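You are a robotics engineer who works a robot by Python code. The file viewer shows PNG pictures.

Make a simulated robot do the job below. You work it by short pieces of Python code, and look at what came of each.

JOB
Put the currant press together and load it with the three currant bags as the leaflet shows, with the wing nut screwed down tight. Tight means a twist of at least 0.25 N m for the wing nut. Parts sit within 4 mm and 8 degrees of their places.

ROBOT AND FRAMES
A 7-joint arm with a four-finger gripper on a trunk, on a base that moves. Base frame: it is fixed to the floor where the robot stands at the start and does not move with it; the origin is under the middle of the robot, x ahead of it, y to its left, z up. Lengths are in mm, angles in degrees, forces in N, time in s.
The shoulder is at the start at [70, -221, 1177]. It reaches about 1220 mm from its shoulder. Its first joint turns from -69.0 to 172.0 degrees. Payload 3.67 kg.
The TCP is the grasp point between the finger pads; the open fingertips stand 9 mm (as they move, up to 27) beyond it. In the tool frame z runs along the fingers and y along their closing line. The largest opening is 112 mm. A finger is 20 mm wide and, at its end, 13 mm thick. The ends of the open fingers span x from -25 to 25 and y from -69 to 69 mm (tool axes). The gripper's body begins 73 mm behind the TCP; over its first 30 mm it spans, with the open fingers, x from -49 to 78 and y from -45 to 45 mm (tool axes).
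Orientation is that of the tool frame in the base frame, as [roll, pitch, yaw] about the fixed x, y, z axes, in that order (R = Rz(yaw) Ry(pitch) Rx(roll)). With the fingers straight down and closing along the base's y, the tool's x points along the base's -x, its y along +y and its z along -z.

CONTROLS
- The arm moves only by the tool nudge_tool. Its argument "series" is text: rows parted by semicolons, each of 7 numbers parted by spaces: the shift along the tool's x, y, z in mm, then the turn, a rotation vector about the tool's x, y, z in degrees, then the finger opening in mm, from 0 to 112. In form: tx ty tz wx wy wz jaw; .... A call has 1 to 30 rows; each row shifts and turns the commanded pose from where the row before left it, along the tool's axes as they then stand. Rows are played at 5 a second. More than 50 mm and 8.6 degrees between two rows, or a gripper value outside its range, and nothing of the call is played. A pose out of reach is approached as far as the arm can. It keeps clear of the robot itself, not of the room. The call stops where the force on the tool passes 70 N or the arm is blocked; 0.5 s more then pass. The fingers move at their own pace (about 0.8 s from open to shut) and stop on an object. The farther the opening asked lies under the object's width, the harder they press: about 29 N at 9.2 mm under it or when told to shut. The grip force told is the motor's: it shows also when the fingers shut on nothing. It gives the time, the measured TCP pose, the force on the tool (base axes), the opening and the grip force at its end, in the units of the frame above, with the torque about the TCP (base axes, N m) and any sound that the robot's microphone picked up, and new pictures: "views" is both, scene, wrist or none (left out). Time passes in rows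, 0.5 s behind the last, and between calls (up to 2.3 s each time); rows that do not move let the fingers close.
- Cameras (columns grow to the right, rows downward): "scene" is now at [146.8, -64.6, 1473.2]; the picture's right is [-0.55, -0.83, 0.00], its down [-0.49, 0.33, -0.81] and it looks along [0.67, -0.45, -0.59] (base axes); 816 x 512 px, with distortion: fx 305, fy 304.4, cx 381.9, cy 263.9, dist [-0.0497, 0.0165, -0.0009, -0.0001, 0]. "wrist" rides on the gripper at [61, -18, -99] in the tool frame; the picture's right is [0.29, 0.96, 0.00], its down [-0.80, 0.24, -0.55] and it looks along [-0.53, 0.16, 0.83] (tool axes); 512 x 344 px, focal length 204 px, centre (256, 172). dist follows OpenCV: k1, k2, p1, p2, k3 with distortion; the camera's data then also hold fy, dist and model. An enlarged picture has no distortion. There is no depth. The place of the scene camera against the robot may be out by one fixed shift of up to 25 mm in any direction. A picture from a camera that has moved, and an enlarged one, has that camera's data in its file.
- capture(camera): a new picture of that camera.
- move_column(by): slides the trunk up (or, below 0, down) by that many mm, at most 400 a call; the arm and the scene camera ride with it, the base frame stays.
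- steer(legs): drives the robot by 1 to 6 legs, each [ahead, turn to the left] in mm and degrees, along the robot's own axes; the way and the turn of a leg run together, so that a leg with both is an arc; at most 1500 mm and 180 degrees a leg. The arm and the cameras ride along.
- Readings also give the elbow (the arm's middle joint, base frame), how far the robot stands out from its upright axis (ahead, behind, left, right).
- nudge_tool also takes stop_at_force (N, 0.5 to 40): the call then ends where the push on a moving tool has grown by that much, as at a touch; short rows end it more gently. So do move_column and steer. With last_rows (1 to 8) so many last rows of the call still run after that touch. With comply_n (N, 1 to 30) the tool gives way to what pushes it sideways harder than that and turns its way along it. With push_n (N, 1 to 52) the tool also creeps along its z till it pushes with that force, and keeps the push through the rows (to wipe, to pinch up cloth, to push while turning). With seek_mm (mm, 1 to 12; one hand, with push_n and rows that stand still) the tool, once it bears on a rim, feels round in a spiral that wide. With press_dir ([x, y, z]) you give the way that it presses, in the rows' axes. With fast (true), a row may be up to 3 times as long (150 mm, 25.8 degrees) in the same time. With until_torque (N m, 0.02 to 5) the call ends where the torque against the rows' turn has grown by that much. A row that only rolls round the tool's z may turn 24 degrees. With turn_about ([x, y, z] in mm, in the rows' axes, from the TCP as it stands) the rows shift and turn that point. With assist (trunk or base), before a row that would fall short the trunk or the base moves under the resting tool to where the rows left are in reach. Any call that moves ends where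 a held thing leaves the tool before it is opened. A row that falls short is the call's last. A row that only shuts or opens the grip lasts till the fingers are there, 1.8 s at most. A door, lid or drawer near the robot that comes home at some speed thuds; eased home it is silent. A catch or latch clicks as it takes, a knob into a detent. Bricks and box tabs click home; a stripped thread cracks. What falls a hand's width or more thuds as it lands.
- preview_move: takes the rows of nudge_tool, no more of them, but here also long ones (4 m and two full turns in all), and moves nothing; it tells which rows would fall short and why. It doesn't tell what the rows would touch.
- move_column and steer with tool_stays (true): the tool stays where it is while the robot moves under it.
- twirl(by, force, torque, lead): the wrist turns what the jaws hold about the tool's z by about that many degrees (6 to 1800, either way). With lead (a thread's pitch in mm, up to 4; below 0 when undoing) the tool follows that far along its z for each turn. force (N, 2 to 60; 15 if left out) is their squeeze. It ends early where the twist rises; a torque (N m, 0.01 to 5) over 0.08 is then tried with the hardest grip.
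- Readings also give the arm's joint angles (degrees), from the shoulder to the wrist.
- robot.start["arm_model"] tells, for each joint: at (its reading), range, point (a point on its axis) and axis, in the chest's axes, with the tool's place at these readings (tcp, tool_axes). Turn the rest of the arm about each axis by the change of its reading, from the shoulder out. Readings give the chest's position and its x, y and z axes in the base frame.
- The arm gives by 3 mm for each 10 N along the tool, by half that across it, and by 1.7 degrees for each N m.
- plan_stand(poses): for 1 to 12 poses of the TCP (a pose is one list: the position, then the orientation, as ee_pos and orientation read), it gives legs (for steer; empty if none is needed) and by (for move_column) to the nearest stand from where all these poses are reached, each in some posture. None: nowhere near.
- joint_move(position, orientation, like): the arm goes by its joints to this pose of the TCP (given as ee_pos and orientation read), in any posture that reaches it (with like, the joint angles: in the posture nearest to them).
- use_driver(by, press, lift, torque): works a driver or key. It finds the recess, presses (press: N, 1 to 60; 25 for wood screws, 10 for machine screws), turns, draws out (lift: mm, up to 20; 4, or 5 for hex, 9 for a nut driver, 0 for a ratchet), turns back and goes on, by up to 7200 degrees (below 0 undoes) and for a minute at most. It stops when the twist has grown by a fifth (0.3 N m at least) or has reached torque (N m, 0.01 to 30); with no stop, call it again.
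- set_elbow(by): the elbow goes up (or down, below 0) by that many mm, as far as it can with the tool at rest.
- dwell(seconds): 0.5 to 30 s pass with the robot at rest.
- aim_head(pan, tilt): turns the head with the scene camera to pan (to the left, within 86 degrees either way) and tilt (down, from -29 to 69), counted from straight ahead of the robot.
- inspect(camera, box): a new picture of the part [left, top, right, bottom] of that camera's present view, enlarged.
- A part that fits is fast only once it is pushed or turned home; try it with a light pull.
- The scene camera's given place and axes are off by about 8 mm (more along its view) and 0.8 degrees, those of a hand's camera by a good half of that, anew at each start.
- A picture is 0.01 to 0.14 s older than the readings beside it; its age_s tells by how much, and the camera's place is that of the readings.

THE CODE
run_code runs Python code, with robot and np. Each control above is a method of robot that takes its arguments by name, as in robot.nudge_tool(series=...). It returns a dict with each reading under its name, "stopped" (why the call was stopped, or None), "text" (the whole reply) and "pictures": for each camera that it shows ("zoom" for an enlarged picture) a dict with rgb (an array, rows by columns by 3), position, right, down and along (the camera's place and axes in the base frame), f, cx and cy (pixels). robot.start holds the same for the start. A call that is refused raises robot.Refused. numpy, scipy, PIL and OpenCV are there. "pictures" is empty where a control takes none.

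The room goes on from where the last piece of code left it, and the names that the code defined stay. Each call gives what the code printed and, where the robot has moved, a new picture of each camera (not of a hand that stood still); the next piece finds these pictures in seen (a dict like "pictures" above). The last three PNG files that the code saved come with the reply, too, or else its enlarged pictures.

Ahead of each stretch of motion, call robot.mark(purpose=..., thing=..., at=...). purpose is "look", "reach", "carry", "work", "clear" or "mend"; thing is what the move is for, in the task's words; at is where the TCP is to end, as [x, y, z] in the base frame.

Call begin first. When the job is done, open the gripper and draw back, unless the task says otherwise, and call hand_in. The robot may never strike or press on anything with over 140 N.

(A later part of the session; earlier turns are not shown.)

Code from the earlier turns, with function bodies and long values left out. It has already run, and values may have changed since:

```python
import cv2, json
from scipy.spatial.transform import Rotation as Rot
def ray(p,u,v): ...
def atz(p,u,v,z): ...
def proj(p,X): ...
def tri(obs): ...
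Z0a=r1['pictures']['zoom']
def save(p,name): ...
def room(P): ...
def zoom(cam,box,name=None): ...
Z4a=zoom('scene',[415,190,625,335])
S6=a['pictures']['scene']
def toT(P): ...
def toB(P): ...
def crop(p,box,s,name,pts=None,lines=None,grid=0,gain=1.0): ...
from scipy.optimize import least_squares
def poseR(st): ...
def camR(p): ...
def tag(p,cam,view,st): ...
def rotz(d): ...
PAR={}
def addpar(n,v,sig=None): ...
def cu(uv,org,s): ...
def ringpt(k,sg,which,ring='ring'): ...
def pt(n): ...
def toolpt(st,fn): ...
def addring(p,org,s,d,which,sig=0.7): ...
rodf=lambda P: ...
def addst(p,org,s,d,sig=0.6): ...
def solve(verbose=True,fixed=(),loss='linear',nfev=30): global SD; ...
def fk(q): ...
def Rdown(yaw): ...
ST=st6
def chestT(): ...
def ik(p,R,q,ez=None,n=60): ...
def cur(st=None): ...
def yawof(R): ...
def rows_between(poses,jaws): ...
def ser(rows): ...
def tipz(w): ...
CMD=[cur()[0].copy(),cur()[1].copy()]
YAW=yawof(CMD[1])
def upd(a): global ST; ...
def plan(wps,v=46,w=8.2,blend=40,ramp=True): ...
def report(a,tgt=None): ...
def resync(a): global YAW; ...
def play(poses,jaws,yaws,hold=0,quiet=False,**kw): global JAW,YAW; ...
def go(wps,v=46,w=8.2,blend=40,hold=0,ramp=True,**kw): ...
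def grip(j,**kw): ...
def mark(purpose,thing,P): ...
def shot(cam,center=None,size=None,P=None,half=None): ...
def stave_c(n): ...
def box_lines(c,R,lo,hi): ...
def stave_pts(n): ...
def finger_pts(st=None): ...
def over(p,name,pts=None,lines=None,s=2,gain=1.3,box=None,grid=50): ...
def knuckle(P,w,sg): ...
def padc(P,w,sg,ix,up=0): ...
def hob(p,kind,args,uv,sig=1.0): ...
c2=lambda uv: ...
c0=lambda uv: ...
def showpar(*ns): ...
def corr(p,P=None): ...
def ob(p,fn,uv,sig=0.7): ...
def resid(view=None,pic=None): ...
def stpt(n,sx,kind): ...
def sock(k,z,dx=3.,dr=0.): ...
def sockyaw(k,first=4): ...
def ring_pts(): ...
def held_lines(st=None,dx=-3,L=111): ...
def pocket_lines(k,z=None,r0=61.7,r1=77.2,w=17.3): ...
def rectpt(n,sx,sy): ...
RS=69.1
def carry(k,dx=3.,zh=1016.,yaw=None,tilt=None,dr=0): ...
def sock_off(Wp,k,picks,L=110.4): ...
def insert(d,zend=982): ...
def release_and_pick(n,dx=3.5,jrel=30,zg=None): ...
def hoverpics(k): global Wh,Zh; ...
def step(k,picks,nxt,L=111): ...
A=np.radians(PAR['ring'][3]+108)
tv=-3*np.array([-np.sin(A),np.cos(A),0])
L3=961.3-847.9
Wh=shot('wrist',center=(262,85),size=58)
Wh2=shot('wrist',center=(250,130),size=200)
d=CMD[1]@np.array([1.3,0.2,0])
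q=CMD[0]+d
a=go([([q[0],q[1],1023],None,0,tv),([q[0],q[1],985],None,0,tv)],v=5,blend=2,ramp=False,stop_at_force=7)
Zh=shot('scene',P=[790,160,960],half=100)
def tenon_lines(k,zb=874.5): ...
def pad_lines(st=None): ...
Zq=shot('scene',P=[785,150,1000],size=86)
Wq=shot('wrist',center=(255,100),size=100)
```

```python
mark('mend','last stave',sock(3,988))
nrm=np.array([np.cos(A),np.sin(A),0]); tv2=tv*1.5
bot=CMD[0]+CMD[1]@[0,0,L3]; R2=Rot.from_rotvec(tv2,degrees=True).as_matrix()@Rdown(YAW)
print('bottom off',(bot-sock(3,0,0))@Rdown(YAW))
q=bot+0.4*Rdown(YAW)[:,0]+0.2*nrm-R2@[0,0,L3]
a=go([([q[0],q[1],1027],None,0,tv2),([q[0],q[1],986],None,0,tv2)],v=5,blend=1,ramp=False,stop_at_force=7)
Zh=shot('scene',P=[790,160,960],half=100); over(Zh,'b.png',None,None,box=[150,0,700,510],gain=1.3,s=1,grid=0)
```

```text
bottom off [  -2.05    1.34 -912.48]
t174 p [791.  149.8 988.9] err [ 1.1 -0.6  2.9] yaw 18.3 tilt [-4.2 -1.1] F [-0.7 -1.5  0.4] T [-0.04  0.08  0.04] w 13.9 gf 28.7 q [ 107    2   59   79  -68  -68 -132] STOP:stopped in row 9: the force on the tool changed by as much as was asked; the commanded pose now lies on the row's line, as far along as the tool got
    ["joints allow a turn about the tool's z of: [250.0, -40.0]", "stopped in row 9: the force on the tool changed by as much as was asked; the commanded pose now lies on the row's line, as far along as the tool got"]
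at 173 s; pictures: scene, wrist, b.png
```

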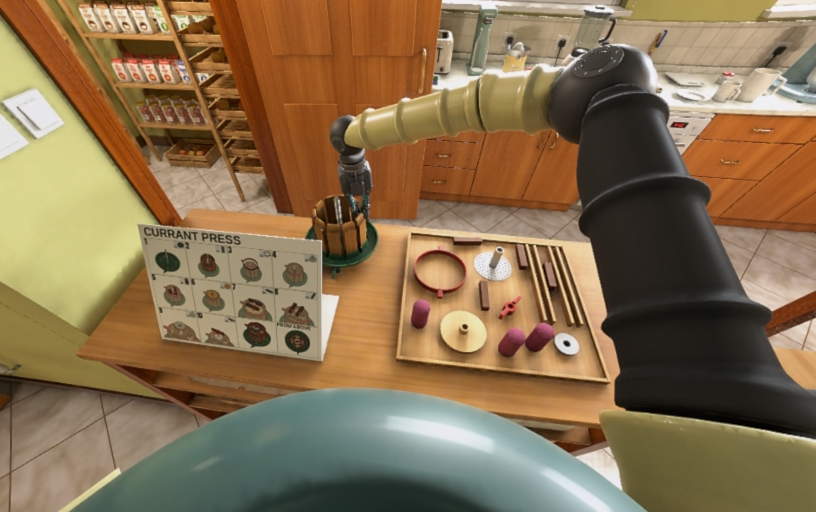

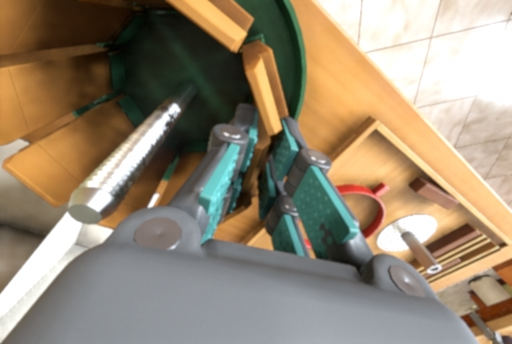

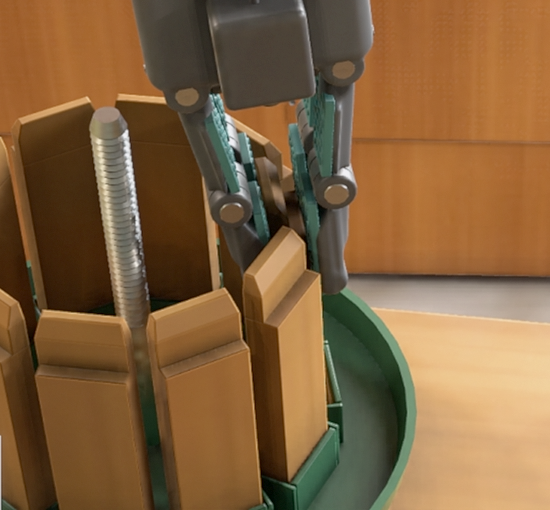

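```python
Zhoop=shot('scene',P=[705,-95,855],half=95); over(Zhoop,'a.png',box=[130,0,690,510],gain=1.2)
Zstr=shot('scene',P=[750,-250,880],half=95); over(Zstr,'b.png',box=[130,0,690,510],gain=1.1)
over(Z0a,'c.png',box=[330,160,720,410],s=3,gain=1.1)
```

```text
at 173 s; pictures: a.png, b.png, c.png
```

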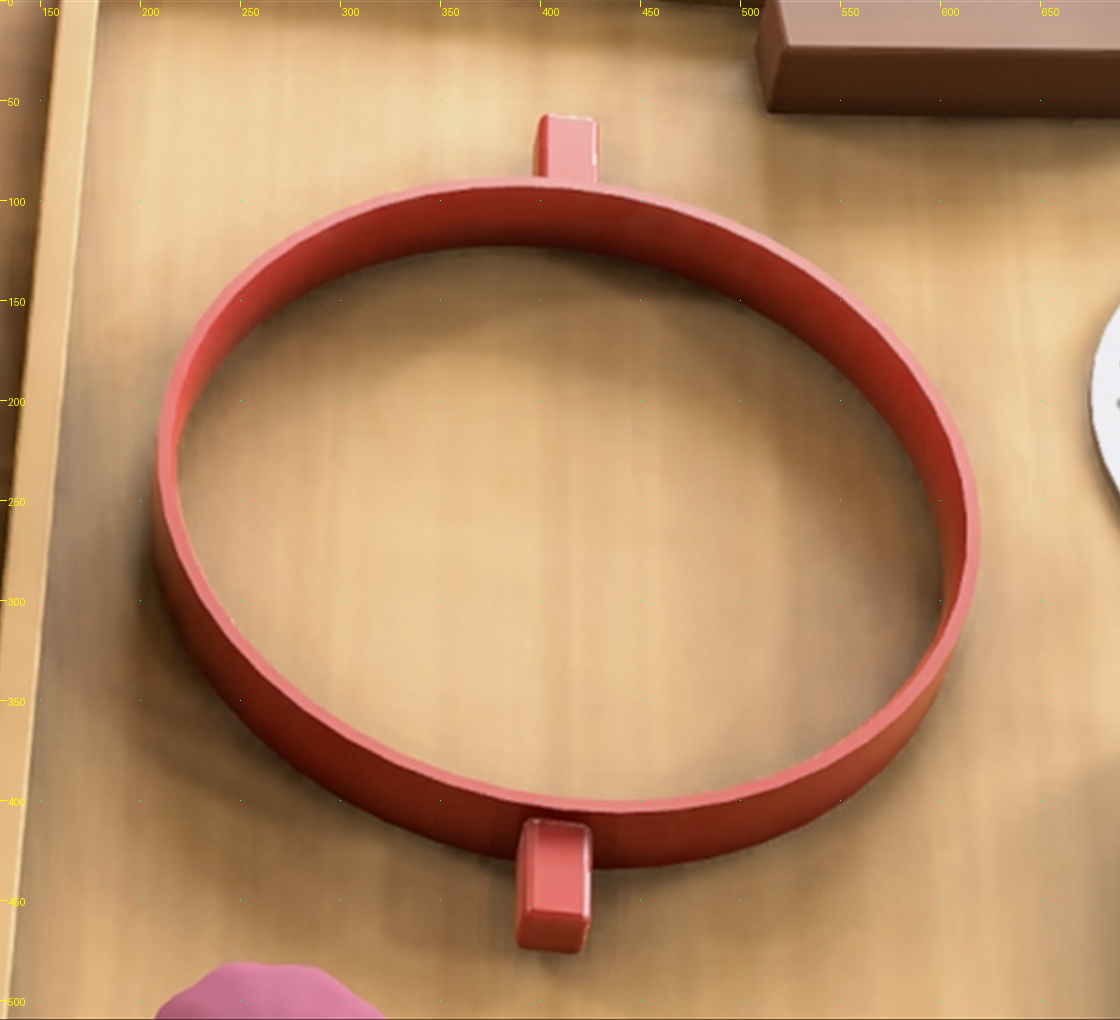

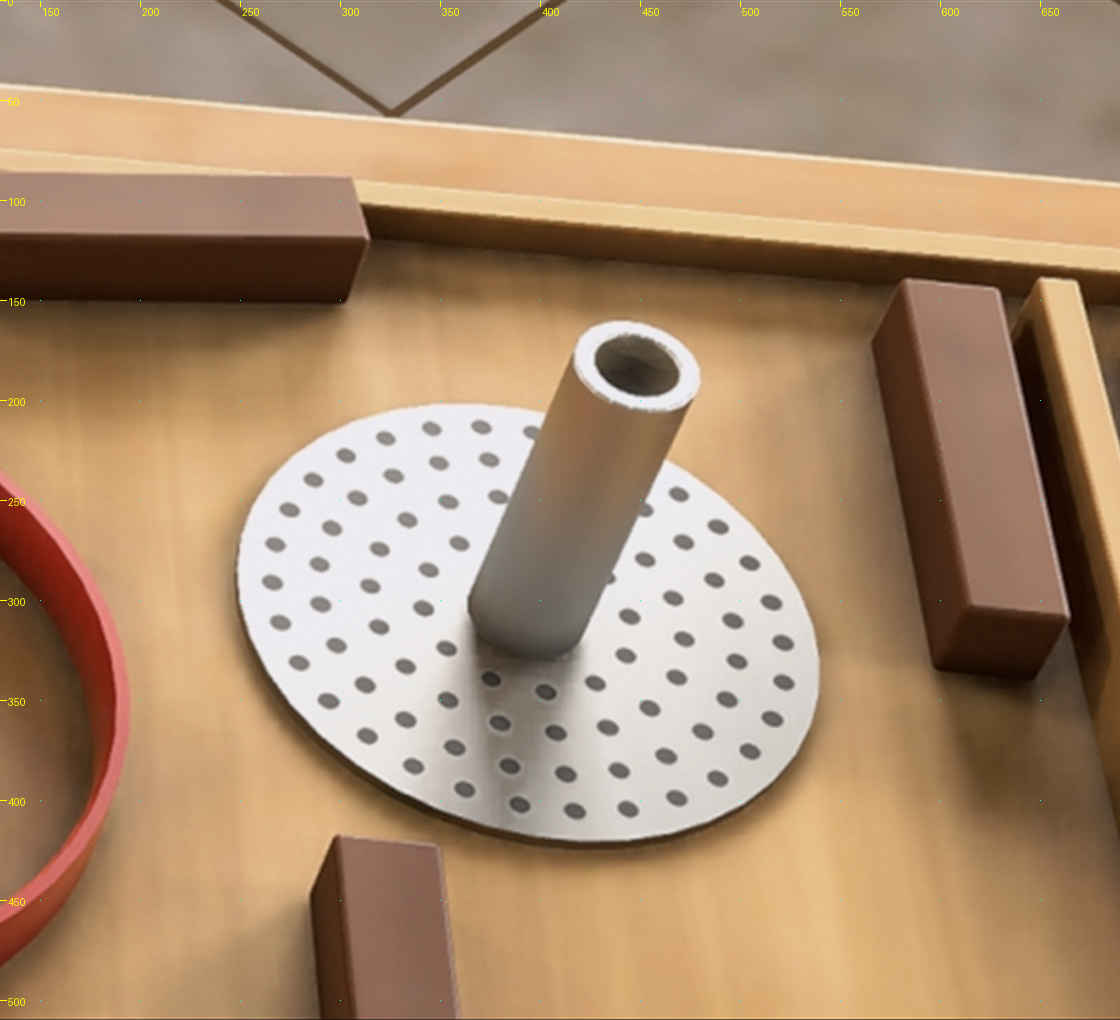

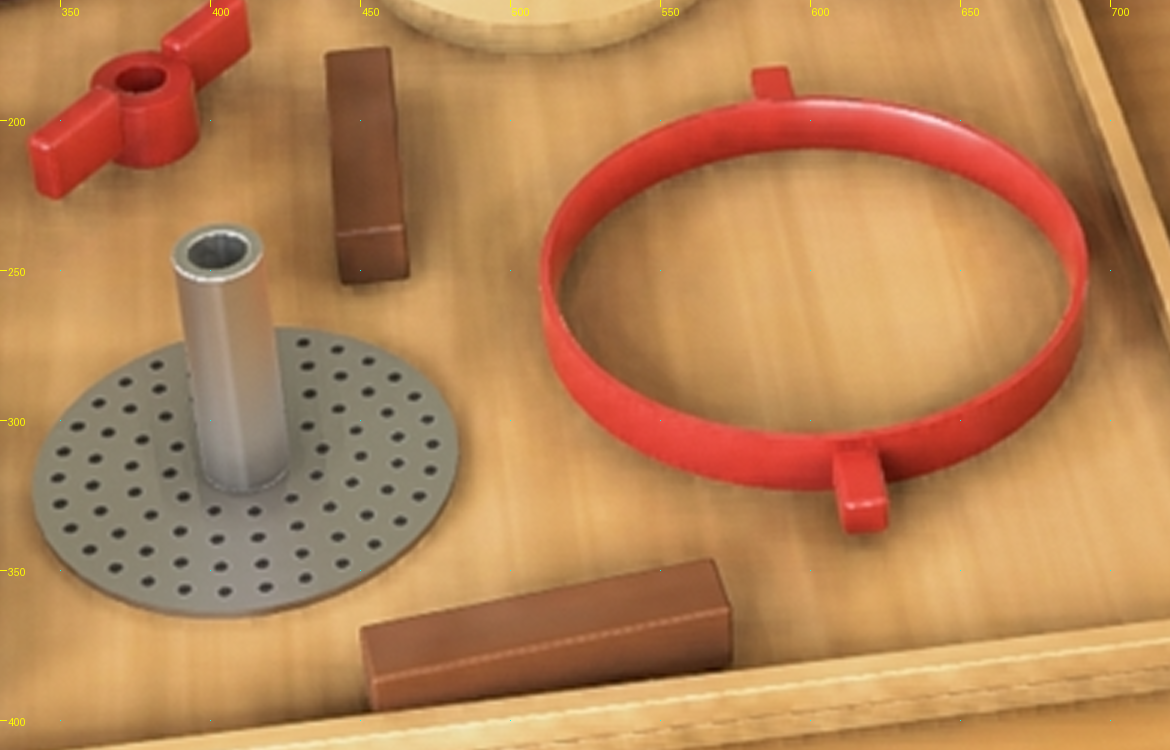

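```python
def fixcam(p):
    q=dict(p)
    for k in('position','right','down','along','chest'): q[k]=S6[k]
    q['view']='v6'; return q
def fitcirc(obs,x0,zfix=None):
    qs=[(corr(p),[cu(u,org,s) for u in us]) for p,org,s,us in obs]
    def res(x):
        z=x[2] if zfix is None else zfix
        r=[np.linalg.norm(atz(q,*u,z)[:2]-x[:2])-x[3] for q,us in qs for u in us]
        return np.r_[r,0 if zfix is None else x[2]-zfix]
    r=least_squares(res,x0); return r.x,np.sqrt((r.fun**2).mean())
def triP(obs): return tri([(corr(p),*cu(u,org,s)) for p,org,s,u in obs])
def bp(p,org,s,u,z): return atz(corr(p),*cu(u,org,s),z)
print(Zhoop['position'],S6['position'],Rot.from_matrix(camR(S6).T@camR(Zhoop)).as_rotvec(degrees=True))
g=cv2.cvtColor(robot.capture(camera='scene')['pictures']['scene']['rgb'],cv2.COLOR_RGB2GRAY).astype(np.float32); g6=cv2.cvtColor(S6['rgb'],cv2.COLOR_RGB2GRAY).astype(np.float32)
for (x0,y0,x1,y1) in((395,230,510,370),(140,230,300,360)): print(cv2.phaseCorrelate(g6[y0:y1,x0:x1],g[y0:y1,x0:x1]))
Zhoop=fixcam(Zhoop);Zstr=fixcam(Zstr)
o1=((130,0),2);o0=((330,160),3)
print('hoop outer',fitcirc([(Zhoop,*o1,[(157,450),(240,278),(400,190),(520,177),(700,213),(900,343),(979,520),(930,683),(800,782),(620,812),(400,774),(230,640)]),(Z0a,*o0,[(540,280),(600,165),(810,96),(1000,142),(1088,265)])],[705,-95,865,75]))
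print('hoop inner',fitcirc([(Zhoop,*o1,[(171,455),(250,285),(400,199),(520,186),(700,224),(890,350),(966,520),(918,678),(795,771),(620,799),(404,762),(240,630)])],[705,-95,865,75],zfix=865.5))
print('hoop bottom outer',fitcirc([(Zhoop,*o1,[(250,738),(400,830),(480,856),(640,868),(780,842),(880,775)]),(Z0a,*o0,[(620,440),(700,475),(800,490),(950,467),(1040,410)])],[705,-95,848,75]))
print('near lug end corners',triP([(Zhoop,*o1,(526,909)),(Z0a,*o0,(787,66))]),triP([(Zhoop,*o1,(589,911)),(Z0a,*o0,(752,69))]))
print('far lug end corners',triP([(Zhoop,*o1,(541,115)),(Z0a,*o0,(887,498))]),triP([(Zhoop,*o1,(599,117)),(Z0a,*o0,(843,503))]))
print('tube outer',fitcirc([(Zstr,*o1,[(574,355),(625,320),(680,340),(700,378),(650,411),(592,390)]),(Z0a,*o0,[(171,255),(218,224),(263,248),(216,282)])],[750,-250,925,12]))
print('tube inner',fitcirc([(Zstr,*o1,[(594,360),(630,335),(679,371),(645,396)]),(Z0a,*o0,[(186,253),(218,233),(248,250),(216,269)])],[750,-250,925,8]))
print('disc',fitcirc([(Zstr,*o1,[(237,570),(300,447),(460,403),(740,510),(819,665),(760,787),(590,841),(400,793),(270,667)]),(Z0a,*o0,[(33,480),(100,380),(290,326),(420,370),(459,450),(380,565),(220,612),(70,560)])],[750,-250,850,55]))
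```

```text
[1261.3 -790.6 1537.1] [1261.2 -790.9 1537. ] [ 0.   -0.01  0.01]
((-0.1321389179749275, -0.026271535819233804), 0.9624019152588315)
((-0.03697578399405188, 0.5246052845856042), 0.9943664925186723)
hoop outer (array([707.89, -94.99, 863.  ,  76.47]), np.float64(0.5091037609235649))
hoop inner (array([705.88, -94.5 , 865.5 ,  73.64]), np.float64(0.6130504916671818))
hoop bottom outer (array([707.7 , -95.19, 845.39,  76.42]), np.float64(0.4184286529909532))
near lug end corners (array([611.62, -89.2 , 860.3 ]), [0.5, 0.5]) (array([ 612.28, -100.  ,  860.84]), [0.4, 0.4])
far lug end corners (array([804.84, -90.34, 859.97]), [0.4, 0.4]) (array([ 805.41, -101.89,  860.4 ]), [0.5, 0.5])
tube outer (array([ 752.38, -254.41,  920.  ,   11.59]), np.float64(0.2989972564554241))
tube inner (array([ 752.08, -254.33,  920.36,    7.64]), np.float64(0.3373742788210872))
disc (array([ 752.01, -253.93,  848.67,   55.97]), np.float64(0.4235040011297463))
at 173 s; pictures: none, as the robot has not moved
```

```python
ZT=846.
print('far block left end',bp(Zhoop,*o1,(768,112),ZT),'tray far rim inner foot',bp(Zstr,*o1,(500,247),ZT),bp(Zstr,*o1,(800,270),ZT))
Zbag=fixcam(shot('scene',P=[490,-300,880],half=95)); over(Zbag,'a.png',box=[100,0,720,510],gain=1.3)
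Zpl=fixcam(shot('scene',P=[530,-110,870],half=95)); over(Zpl,'b.png',box=[100,0,720,510],gain=1.1)
over(Z0a,'c.png',box=[280,40,670,230],s=3,gain=1.1)
```

```text
far block left end [ 825.59 -138.09  846.  ] tray far rim inner foot [ 856.64 -260.06  846.  ] [ 858.14 -322.32  846.  ]
at 173 s; pictures: a.png, b.png, c.png
```

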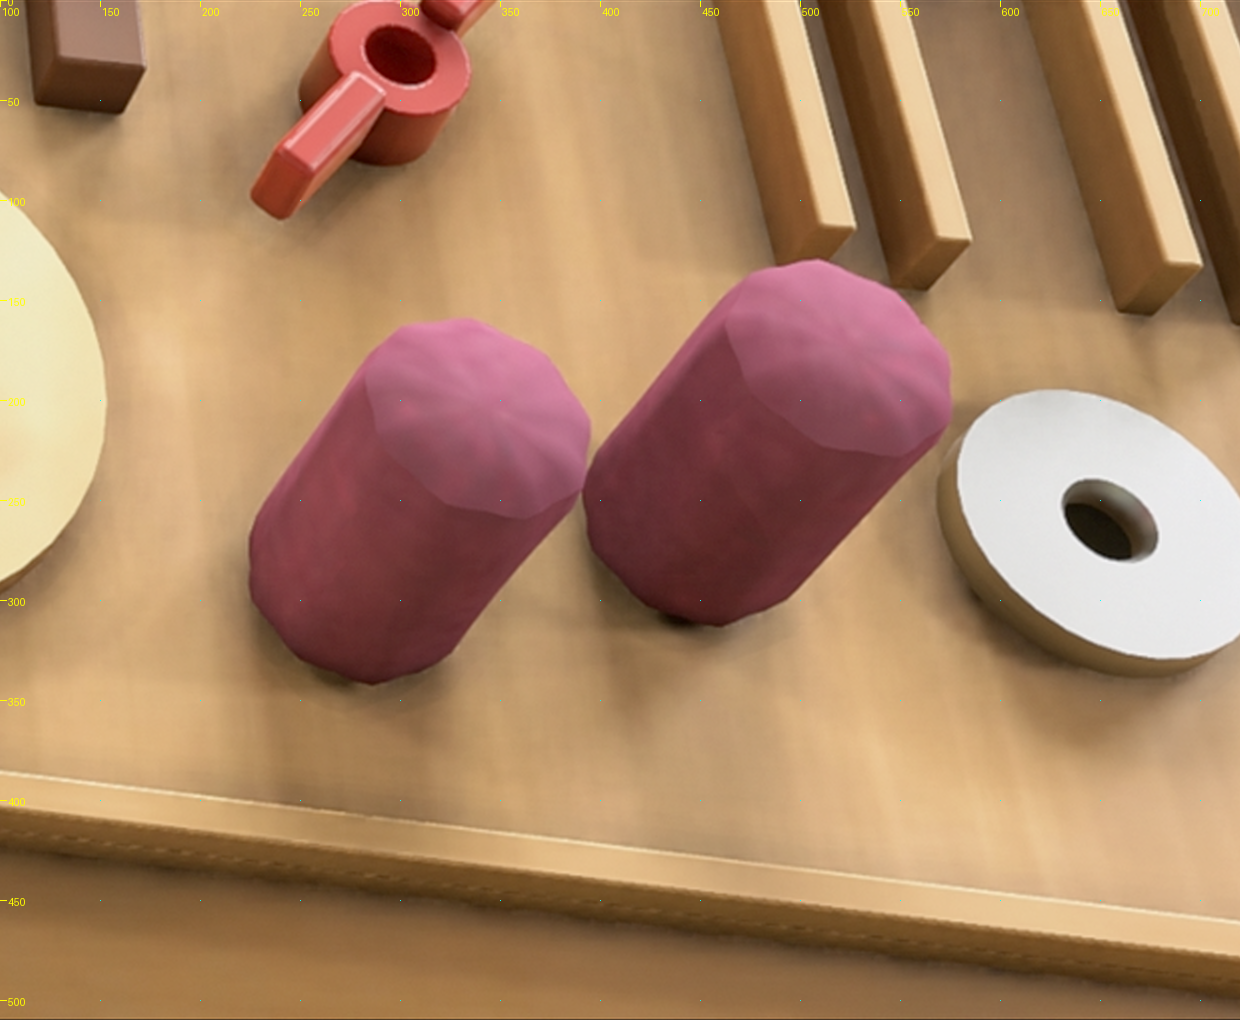

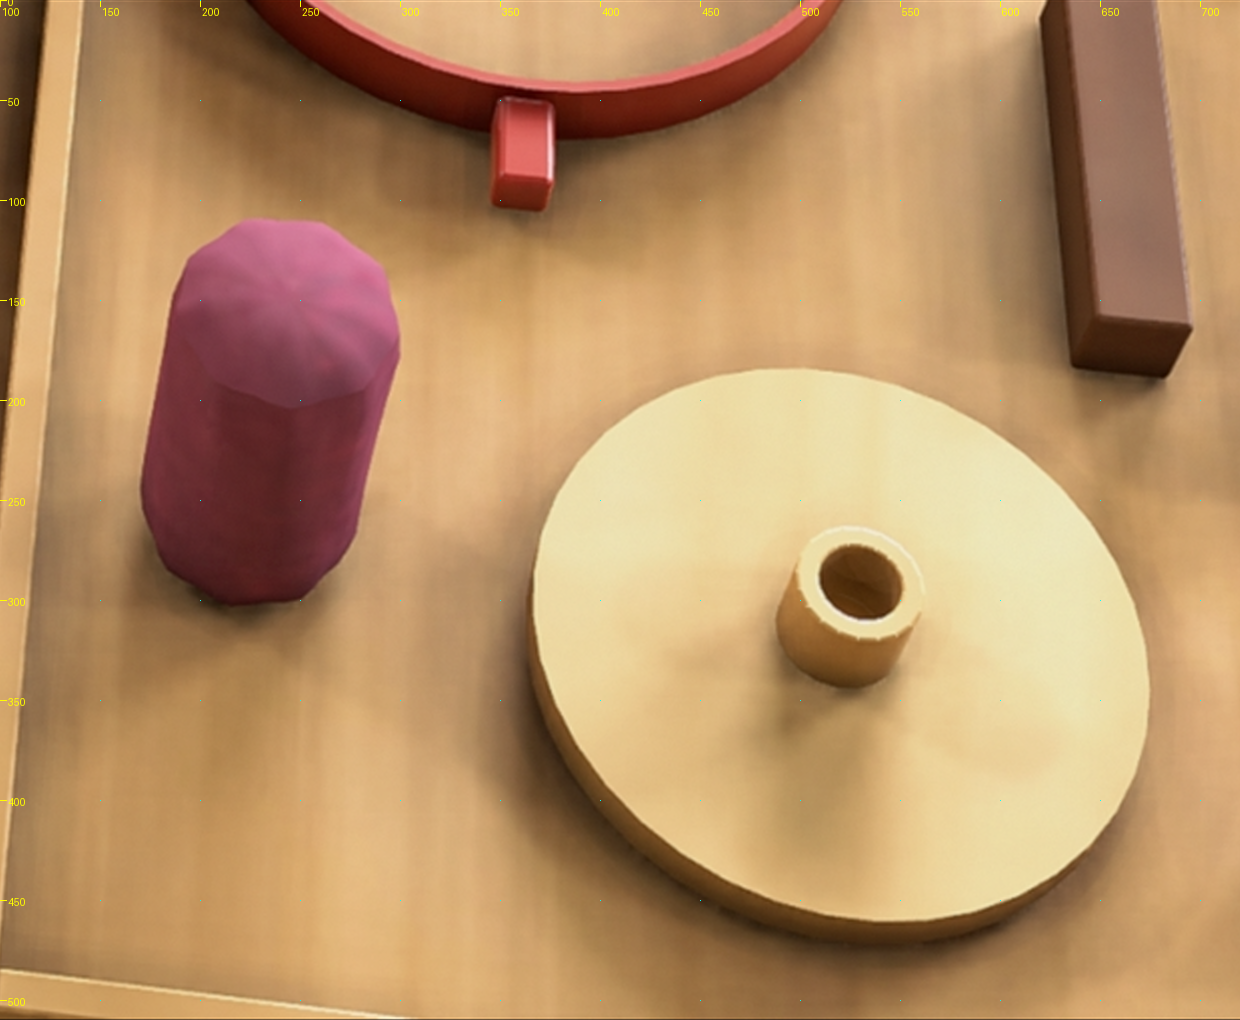

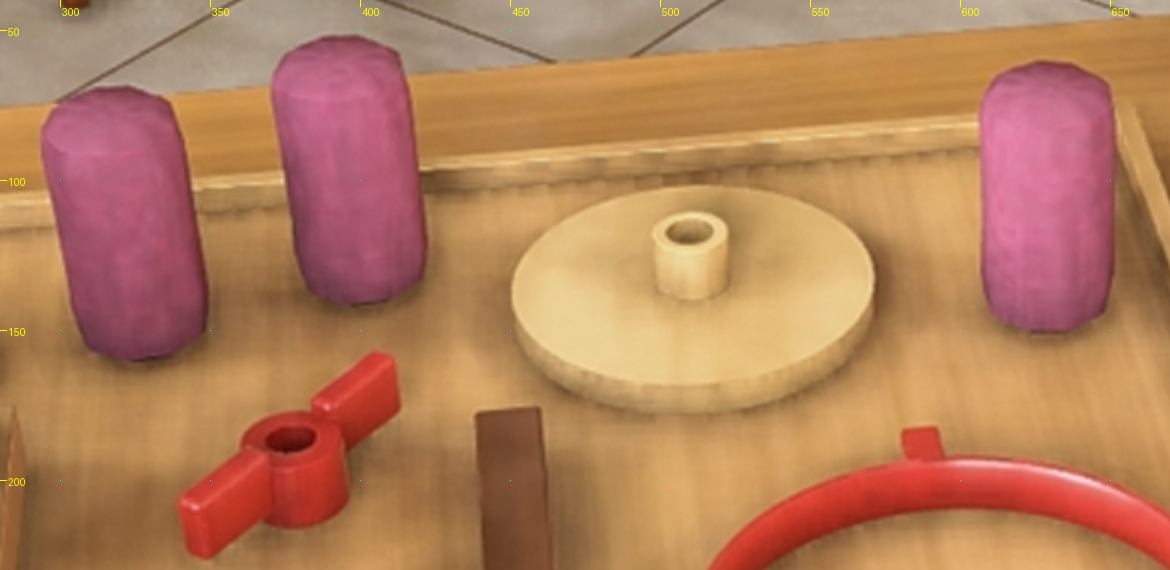

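```python
o2=((100,0),2);o3=((280,40),3)
print('bag1 apex',triP([(Zpl,*o2,(293,290)),(Z0a,*o3,(1047,72))]))
print('bag2 apex',triP([(Zbag,*o2,(490,408)),(Z0a,*o3,(338,46))]))
print('bag3 apex',triP([(Zbag,*o2,(850,347)),(Z0a,*o3,(108,98))]))
print('bag1 shoulder',fitcirc([(Zpl,*o2,[(172,300),(215,380),(290,407),(365,390),(400,345)]),(Z0a,*o3,[(981,102),(1113,105),(1040,127)])],[530,-45,915,20]))
print('bag2 shoulder',fitcirc([(Zbag,*o2,[(364,372),(380,450),(447,502),(520,517),(580,494)]),(Z0a,*o3,[(272,85),(404,78),(330,102)])],[480,-270,915,20]))
print('bag3 shoulder',fitcirc([(Zbag,*o2,[(724,313),(745,385),(820,443),(895,456),(945,425)]),(Z0a,*o3,[(41,138),(177,128),(100,155)])],[500,-330,915,20]))
print('plate top',fitcirc([(Zpl,*o2,[(533,590),(600,433),(790,368),(1000,448),(1149,690),(1080,850),(890,922),(680,858),(570,730)]),(Z0a,*o3,[(511,290),(580,210),(700,184),(820,215),(876,275),(800,360),(680,384),(560,355)])],[510,-160,858,56]))
print('plate bottom',fitcirc([(Zpl,*o2,[(600,797),(720,905),(880,943),(1000,922)]),(Z0a,*o3,[(560,380),(680,412),(800,388)])],[510,-160,846,56],zfix=846))
print('hub outer',fitcirc([(Zpl,*o2,[(797,575),(850,526),(923,590),(870,639),(820,620)]),(Z0a,*o3,[(652,233),(690,211),(728,230),(690,254)])],[510,-160,878,11]))
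print('hub inner',fitcirc([(Zpl,*o2,[(818,578),(855,544),(903,588),(866,620)]),(Z0a,*o3,[(665,232),(690,218),(714,231),(690,245)])],[510,-160,878,8]))
Zwa=fixcam(shot('scene',P=[500,-400,855],size=85)); over(Zwa,'a.png',box=[200,100,620,420],s=2,gain=1.0)
Znut=fixcam(shot('scene',P=[600,-280,860],size=85)); over(Znut,'b.png',box=[200,60,620,450],s=2,gain=1.2)
over(Z4a,'c.png',box=[340,220,660,430],s=3,gain=1.1)
```

```text
bag1 apex (array([530.71, -42.49, 932.87]), [0.6, 0.6])
bag2 apex (array([ 478.99, -259.19,  931.45]), [0.5, 0.5])
bag3 apex (array([ 500.69, -328.32,  931.15]), [0.9, 0.9])
bag1 shoulder (array([531.68, -42.26, 926.17,  21.34]), np.float64(0.42159876785255435))
bag2 shoulder (array([ 481.81, -259.55,  925.58,   21.74]), np.float64(0.49014853386230284))
bag3 shoulder (array([ 502.98, -328.7 ,  925.26,   21.28]), np.float64(0.4628980648980308))
plate top (array([ 516.22, -154.62,  857.48,   57.82]), np.float64(1.0490218239096656))
plate bottom (array([ 516.13, -155.34,  846.  ,   56.44]), np.float64(0.407665960768085))
hub outer (array([ 517.05, -154.92,  876.36,   12.06]), np.float64(0.5216335545782437))
hub inner (array([ 516.95, -155.  ,  876.64,    7.89]), np.float64(0.41740674676645156))
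at 173 s; pictures: a.png, b.png, c.png
```

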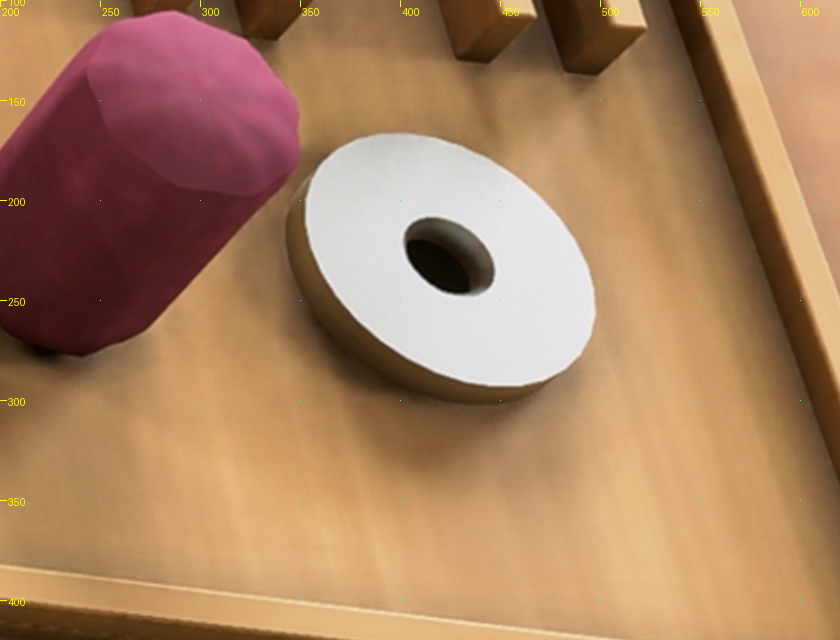

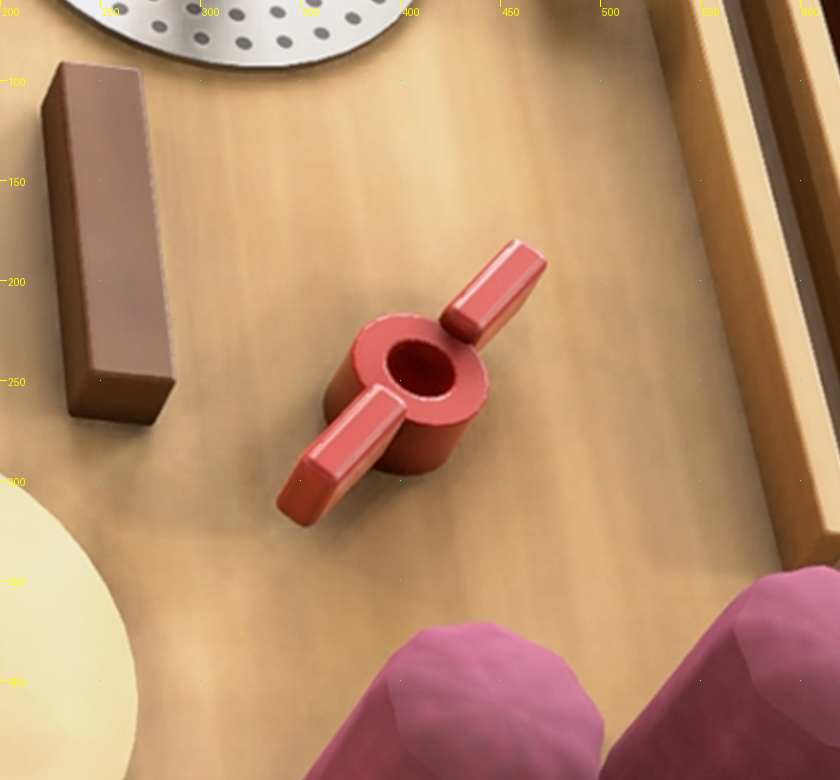

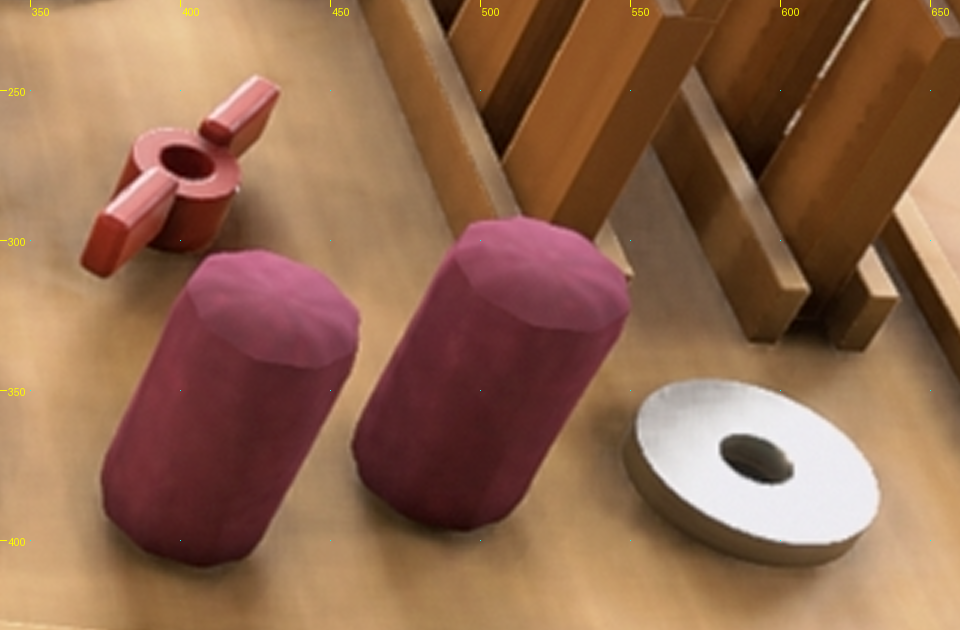

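```python
p0=CMD[0].copy(); y0=YAW; print(y0)
mark('clear','last stave',[p0[0],p0[1],1070])
play([(p0+nrm*1.5,CMD[1]),(p0+nrm*3,CMD[1])],[26,36],[y0,y0],hold=1,quiet=True)
p0=CMD[0].copy()
gh=np.array([811.5,-96.0,876.5]); mark('reach','hoop',gh)
a=go([([p0[0],p0[1],1030],y0,36,tv2),([p0[0]+2,p0[1]-8,1065],y0-2,36,tv2*.6),([gh[0],gh[1]+10,1020],361,32),([gh[0],gh[1],960],359.6,30),([gh[0],gh[1],905],359.6,30)],blend=[12,25,40,15])
def circ(c,r,n=60): t=np.linspace(0,2*np.pi,n); return np.stack([c[0]+r*np.cos(t),c[1]+r*np.sin(t),np.full(n,c[2])],1)
def hoop_lines(c,yaw,R=None):
    R=rotz(yaw) if R is None else R; c=np.array(c,float)
    L=[circ([0,0,18],76.5)@R.T+c,circ([0,0,18],73.5)@R.T+c,circ([0,0,0],76.5)@R.T+c]
    for s in(-1,1): L+=[l for l in box_lines(c,R,[s*76.5,-6,15],[s*96.5,6,15]) if np.linalg.norm(l[0]-l[1])>1]
    return L
Wq=shot('wrist',center=(265,140),size=200); over(Wq,'a.png',None,hoop_lines([707.9,-95,845.4],-0.45)+pad_lines(),gain=1.2)
Zq=fixcam(shot('scene',P=[772,210,960],half=110)); over(Zq,'b.png',[rodf(PAR)],sum([tenon_lines(k) for k in range(10)],[]),box=[180,0,660,510],gain=1.4)
```

```text
378.3
t177 p [812.6 -92.8 905.3] err [1.1 3.2 0.3] yaw -0.4 tilt [-0.2 -0.4] F [-0.6 -0.3 -0.8] T [-0.03  0.01  0.03] w 30.0 gf 0.0 q [ 105   23   50   88  -73  -58 -125] 
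    ["joints allow a turn about the tool's z of: [360.0, -50.0]"]
at 177 s; pictures: scene, wrist, a.png, b.png
```

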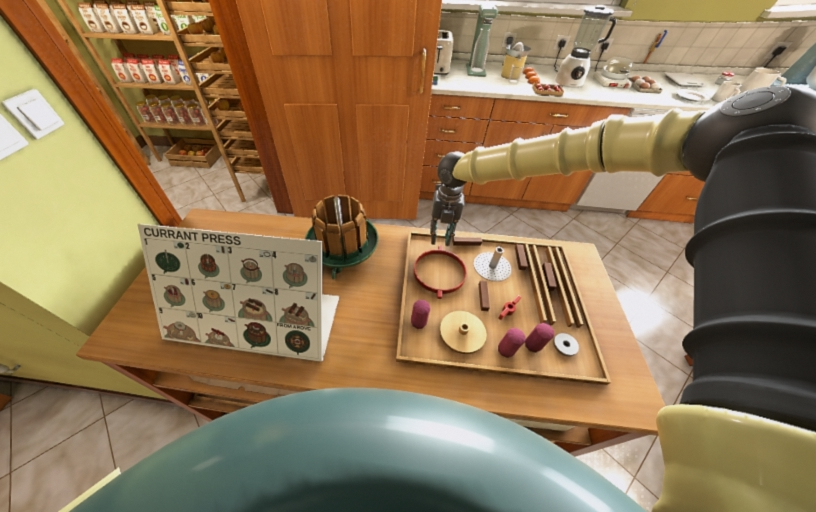

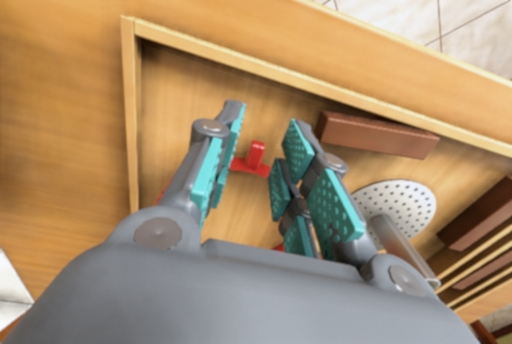

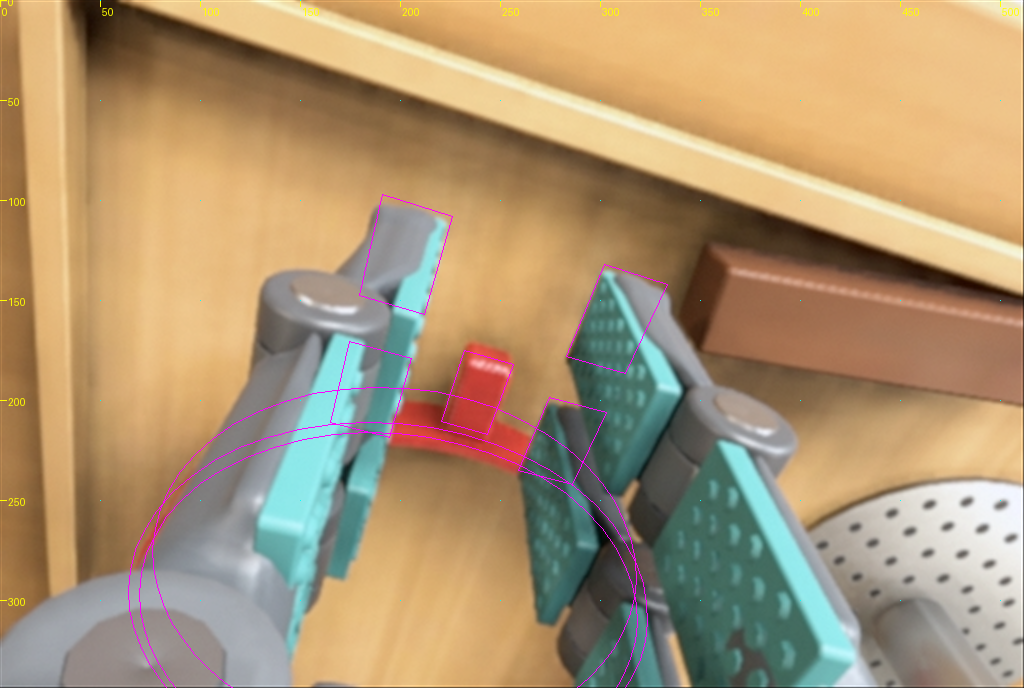

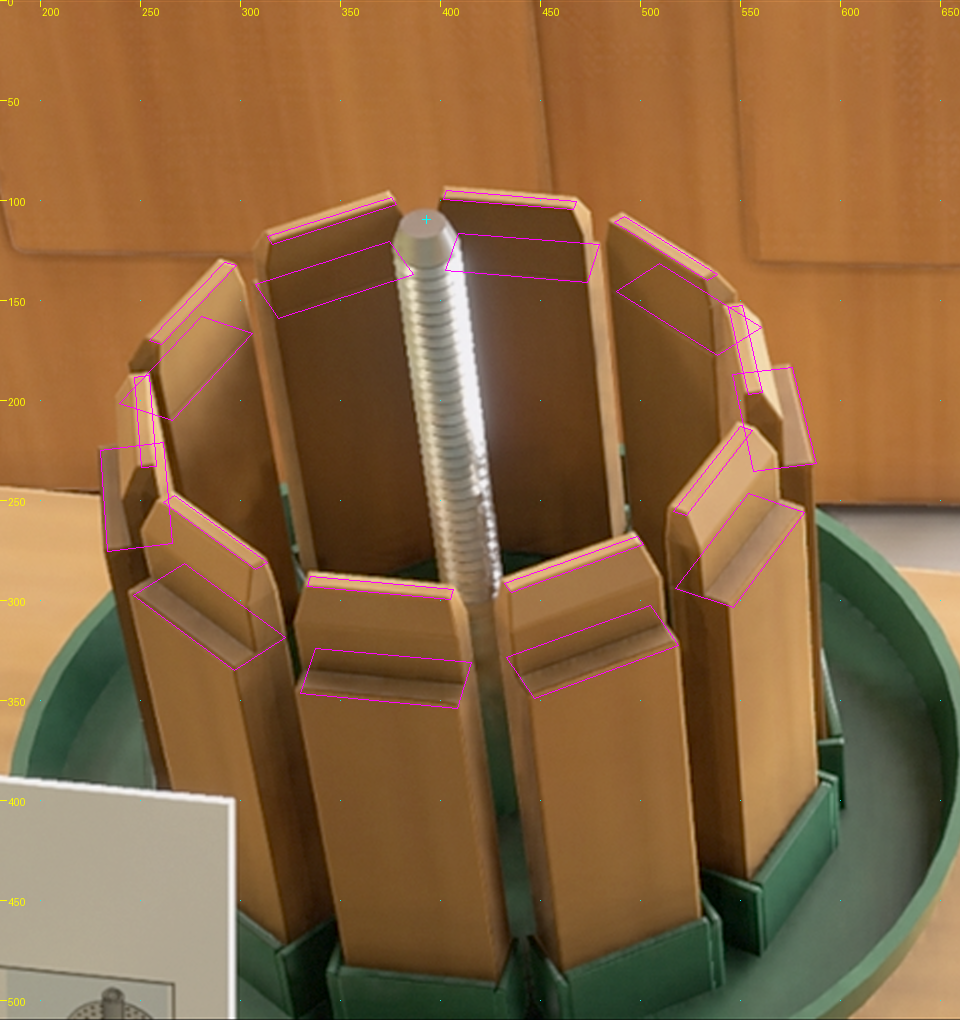

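```python
def soft_sync(gp=0.8,gr=0.6):
    global YAW
    p,R=cur(); CMD[0]=CMD[0]+gp*(p-CMD[0])
    dr=Rot.from_matrix(R@CMD[1].T).as_rotvec()*gr; CMD[1]=Rot.from_rotvec(dr).as_matrix()@CMD[1]
    YAW=YAW+((yawof(CMD[1])-YAW+180)%360-180)
soft_sync()
gh=np.array([811.5,-96.0,876.0])
a=go([(gh+[0,0,20],359.55,28),(gh,359.55,26)],v=5,blend=3,ramp=False,stop_at_force=6)
a=grip(0); F0=a['mean force'] if 'mean force' in a else None
mark('carry','hoop',[772,106,1007])
a=go([(CMD[0]+[0,0,30],None,0)],v=12,hold=2)
def held_hoop(st=None,off=(-103.6,0,30.6)):
    p,R=cur(st); return hoop_lines(p+R@np.array(off),0,R@np.diag([1,-1,-1]))
Zq=fixcam(shot('scene',P=[730,-95,900],half=105)); over(Zq,'b.png',None,held_hoop()+pad_lines(),box=[150,0,690,510],gain=1.2)
```

```text
t178 p [811.8 -95.4 874.8] err [ 0.3  0.6 -1.2] yaw -0.3 tilt [ 0.2 -0.3] F [ 0.5 -0.6 -0.1] T [ 0.01  0.05 -0.01] w 26.4 gf 0.1 q [ 103   23   50   88  -74  -56 -125] 
    ["joints allow a turn about the tool's z of: [360.0, -50.0]"]
t179 p [811.9 -95.6 874.7] err [ 0.4  0.4 -1.3] yaw -0.3 tilt [ 0.4 -0.2] F [ 0.9 -0.6  2.4] T [ 0.02  0.15 -0.01] w 11.9 gf 29.1 q [ 103   23   50   88  -74  -56 -125] 
    ['mean force: [-0.39, 0.12, 0.18]', "joints allow a turn about the tool's z of: [360.0, -50.0]"]
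t180 p [810.9 -97.8 906.7] err [-0.6 -1.8  0.7] yaw -0.5 tilt [ 0.3 -0.1] F [-0.4 -0.8 -1.6] T [ 0.03 -0.01  0.05] w 11.9 gf 28.6 q [ 105   24   50   89  -73  -58 -125] 
    ['mean force: [0.2, -0.06, -2.15]', "joints allow a turn about the tool's z of: [360.0, -50.0]"]
at 180 s; pictures: scene, wrist, b.png
```

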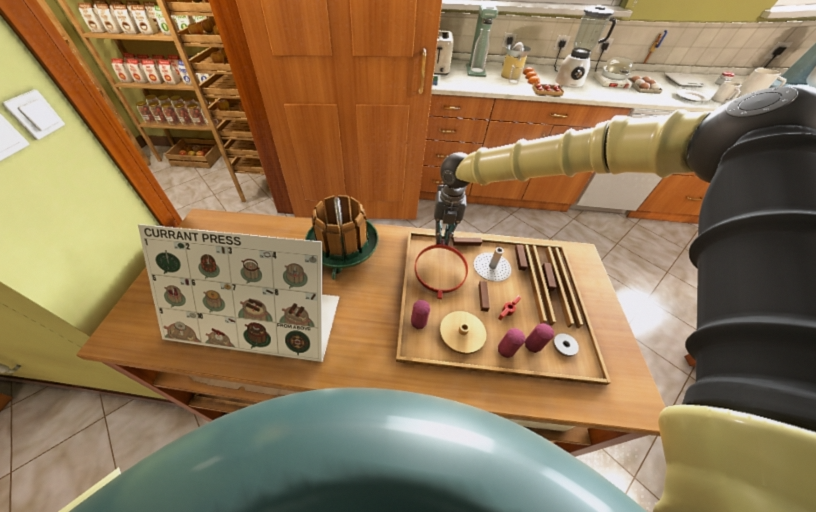

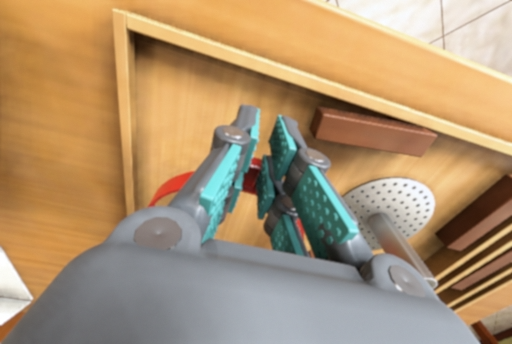

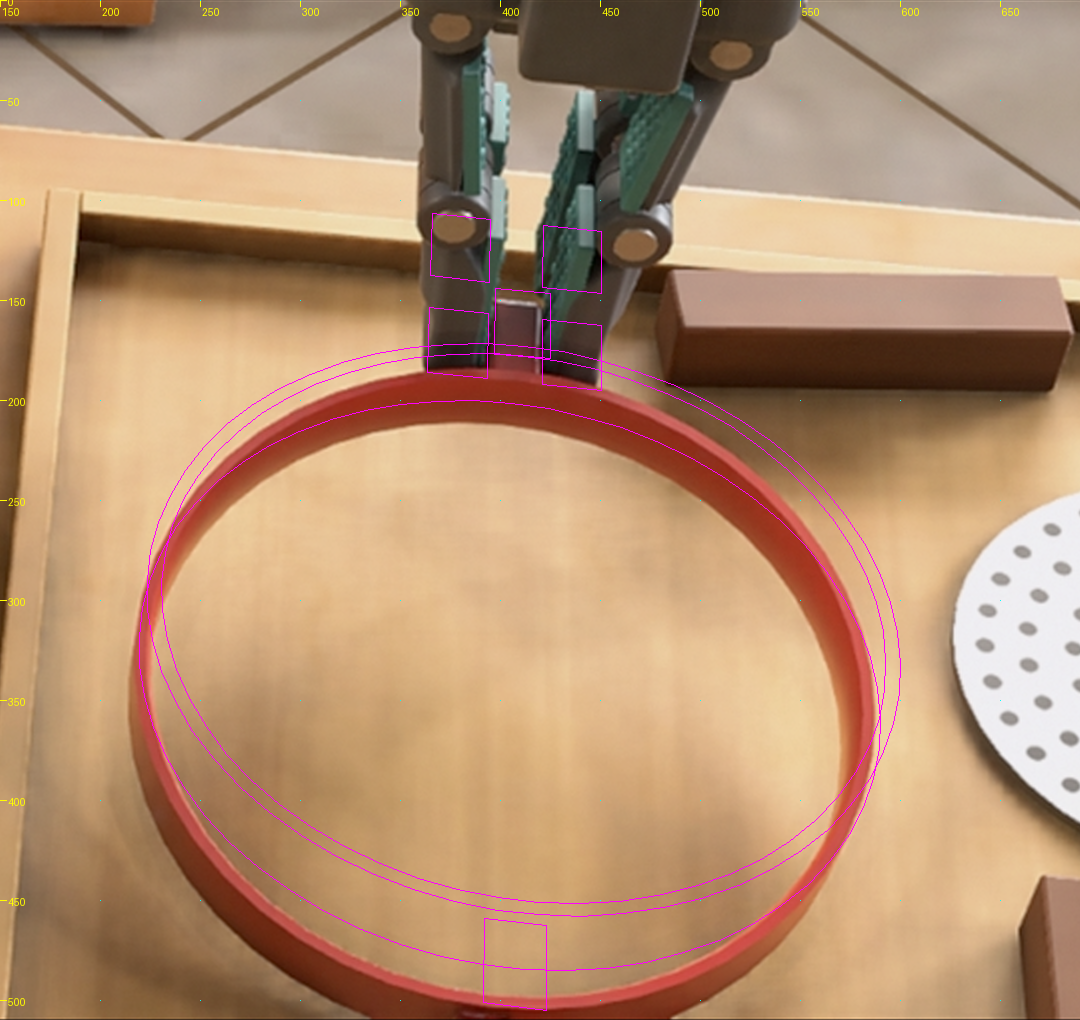

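```python
a=upd(robot.dwell(seconds=1.0));report(a);print(a['text'])
Zq=fixcam(shot('scene',P=[700,-95,870],half=115)); over(Zq,'b.png',None,hoop_lines([707.9,-95,845.4],-0.45),box=[150,0,690,510],gain=1.2)
Wq=shot('wrist',center=(245,170),size=130); over(Wq,'a.png',None,None,gain=1.4)
```

```text
t181 p [811.  -97.7 906.7] err  yaw -0.4 tilt [ 0.3 -0.1] F [ 1.1 -0.4 -1.9] T [-0.   -0.07 -0.01] w 11.9 gf 28.9 q [ 105   24   50   89  -73  -58 -126] 
    ['mean force: [0.37, -0.21, -1.64]']
time_s: 181.2
ee_pos: [702.9, -421.9, 906.7]
orientation: [-179.7, -0.1, 155.6]
wrist_force: [-0.8, 0.8, -1.9]
mean force: [0.37, -0.21, -1.64]
torque: [0.03, 0.06, -0.01]
grip_width: 11.9
grip_force: 28.9
joint angles: [105.2, 23.7, 50.2, 88.8, -72.7, -57.6, -125.5]
elbow: [1076.2, -243.5, 1375.7]
trunk travel left (down, up): [-715.0, 125.0]
robot x, y, heading: [1404.1, -843.7, 154.9]
stands out: [898.0, 280.0, 300.0, 502.0]
chest position: [1400.5, -840.6, 1270.6]
chest axes: [[-0.9068, 0.4215, -0.0003], [-0.4215, -0.9068, 0.0003], [-0.0002, 0.0004, 1.0]]
head pan, tilt: [8.1, 49.9]
at 181 s; pictures: scene, wrist, b.png, a.png
```

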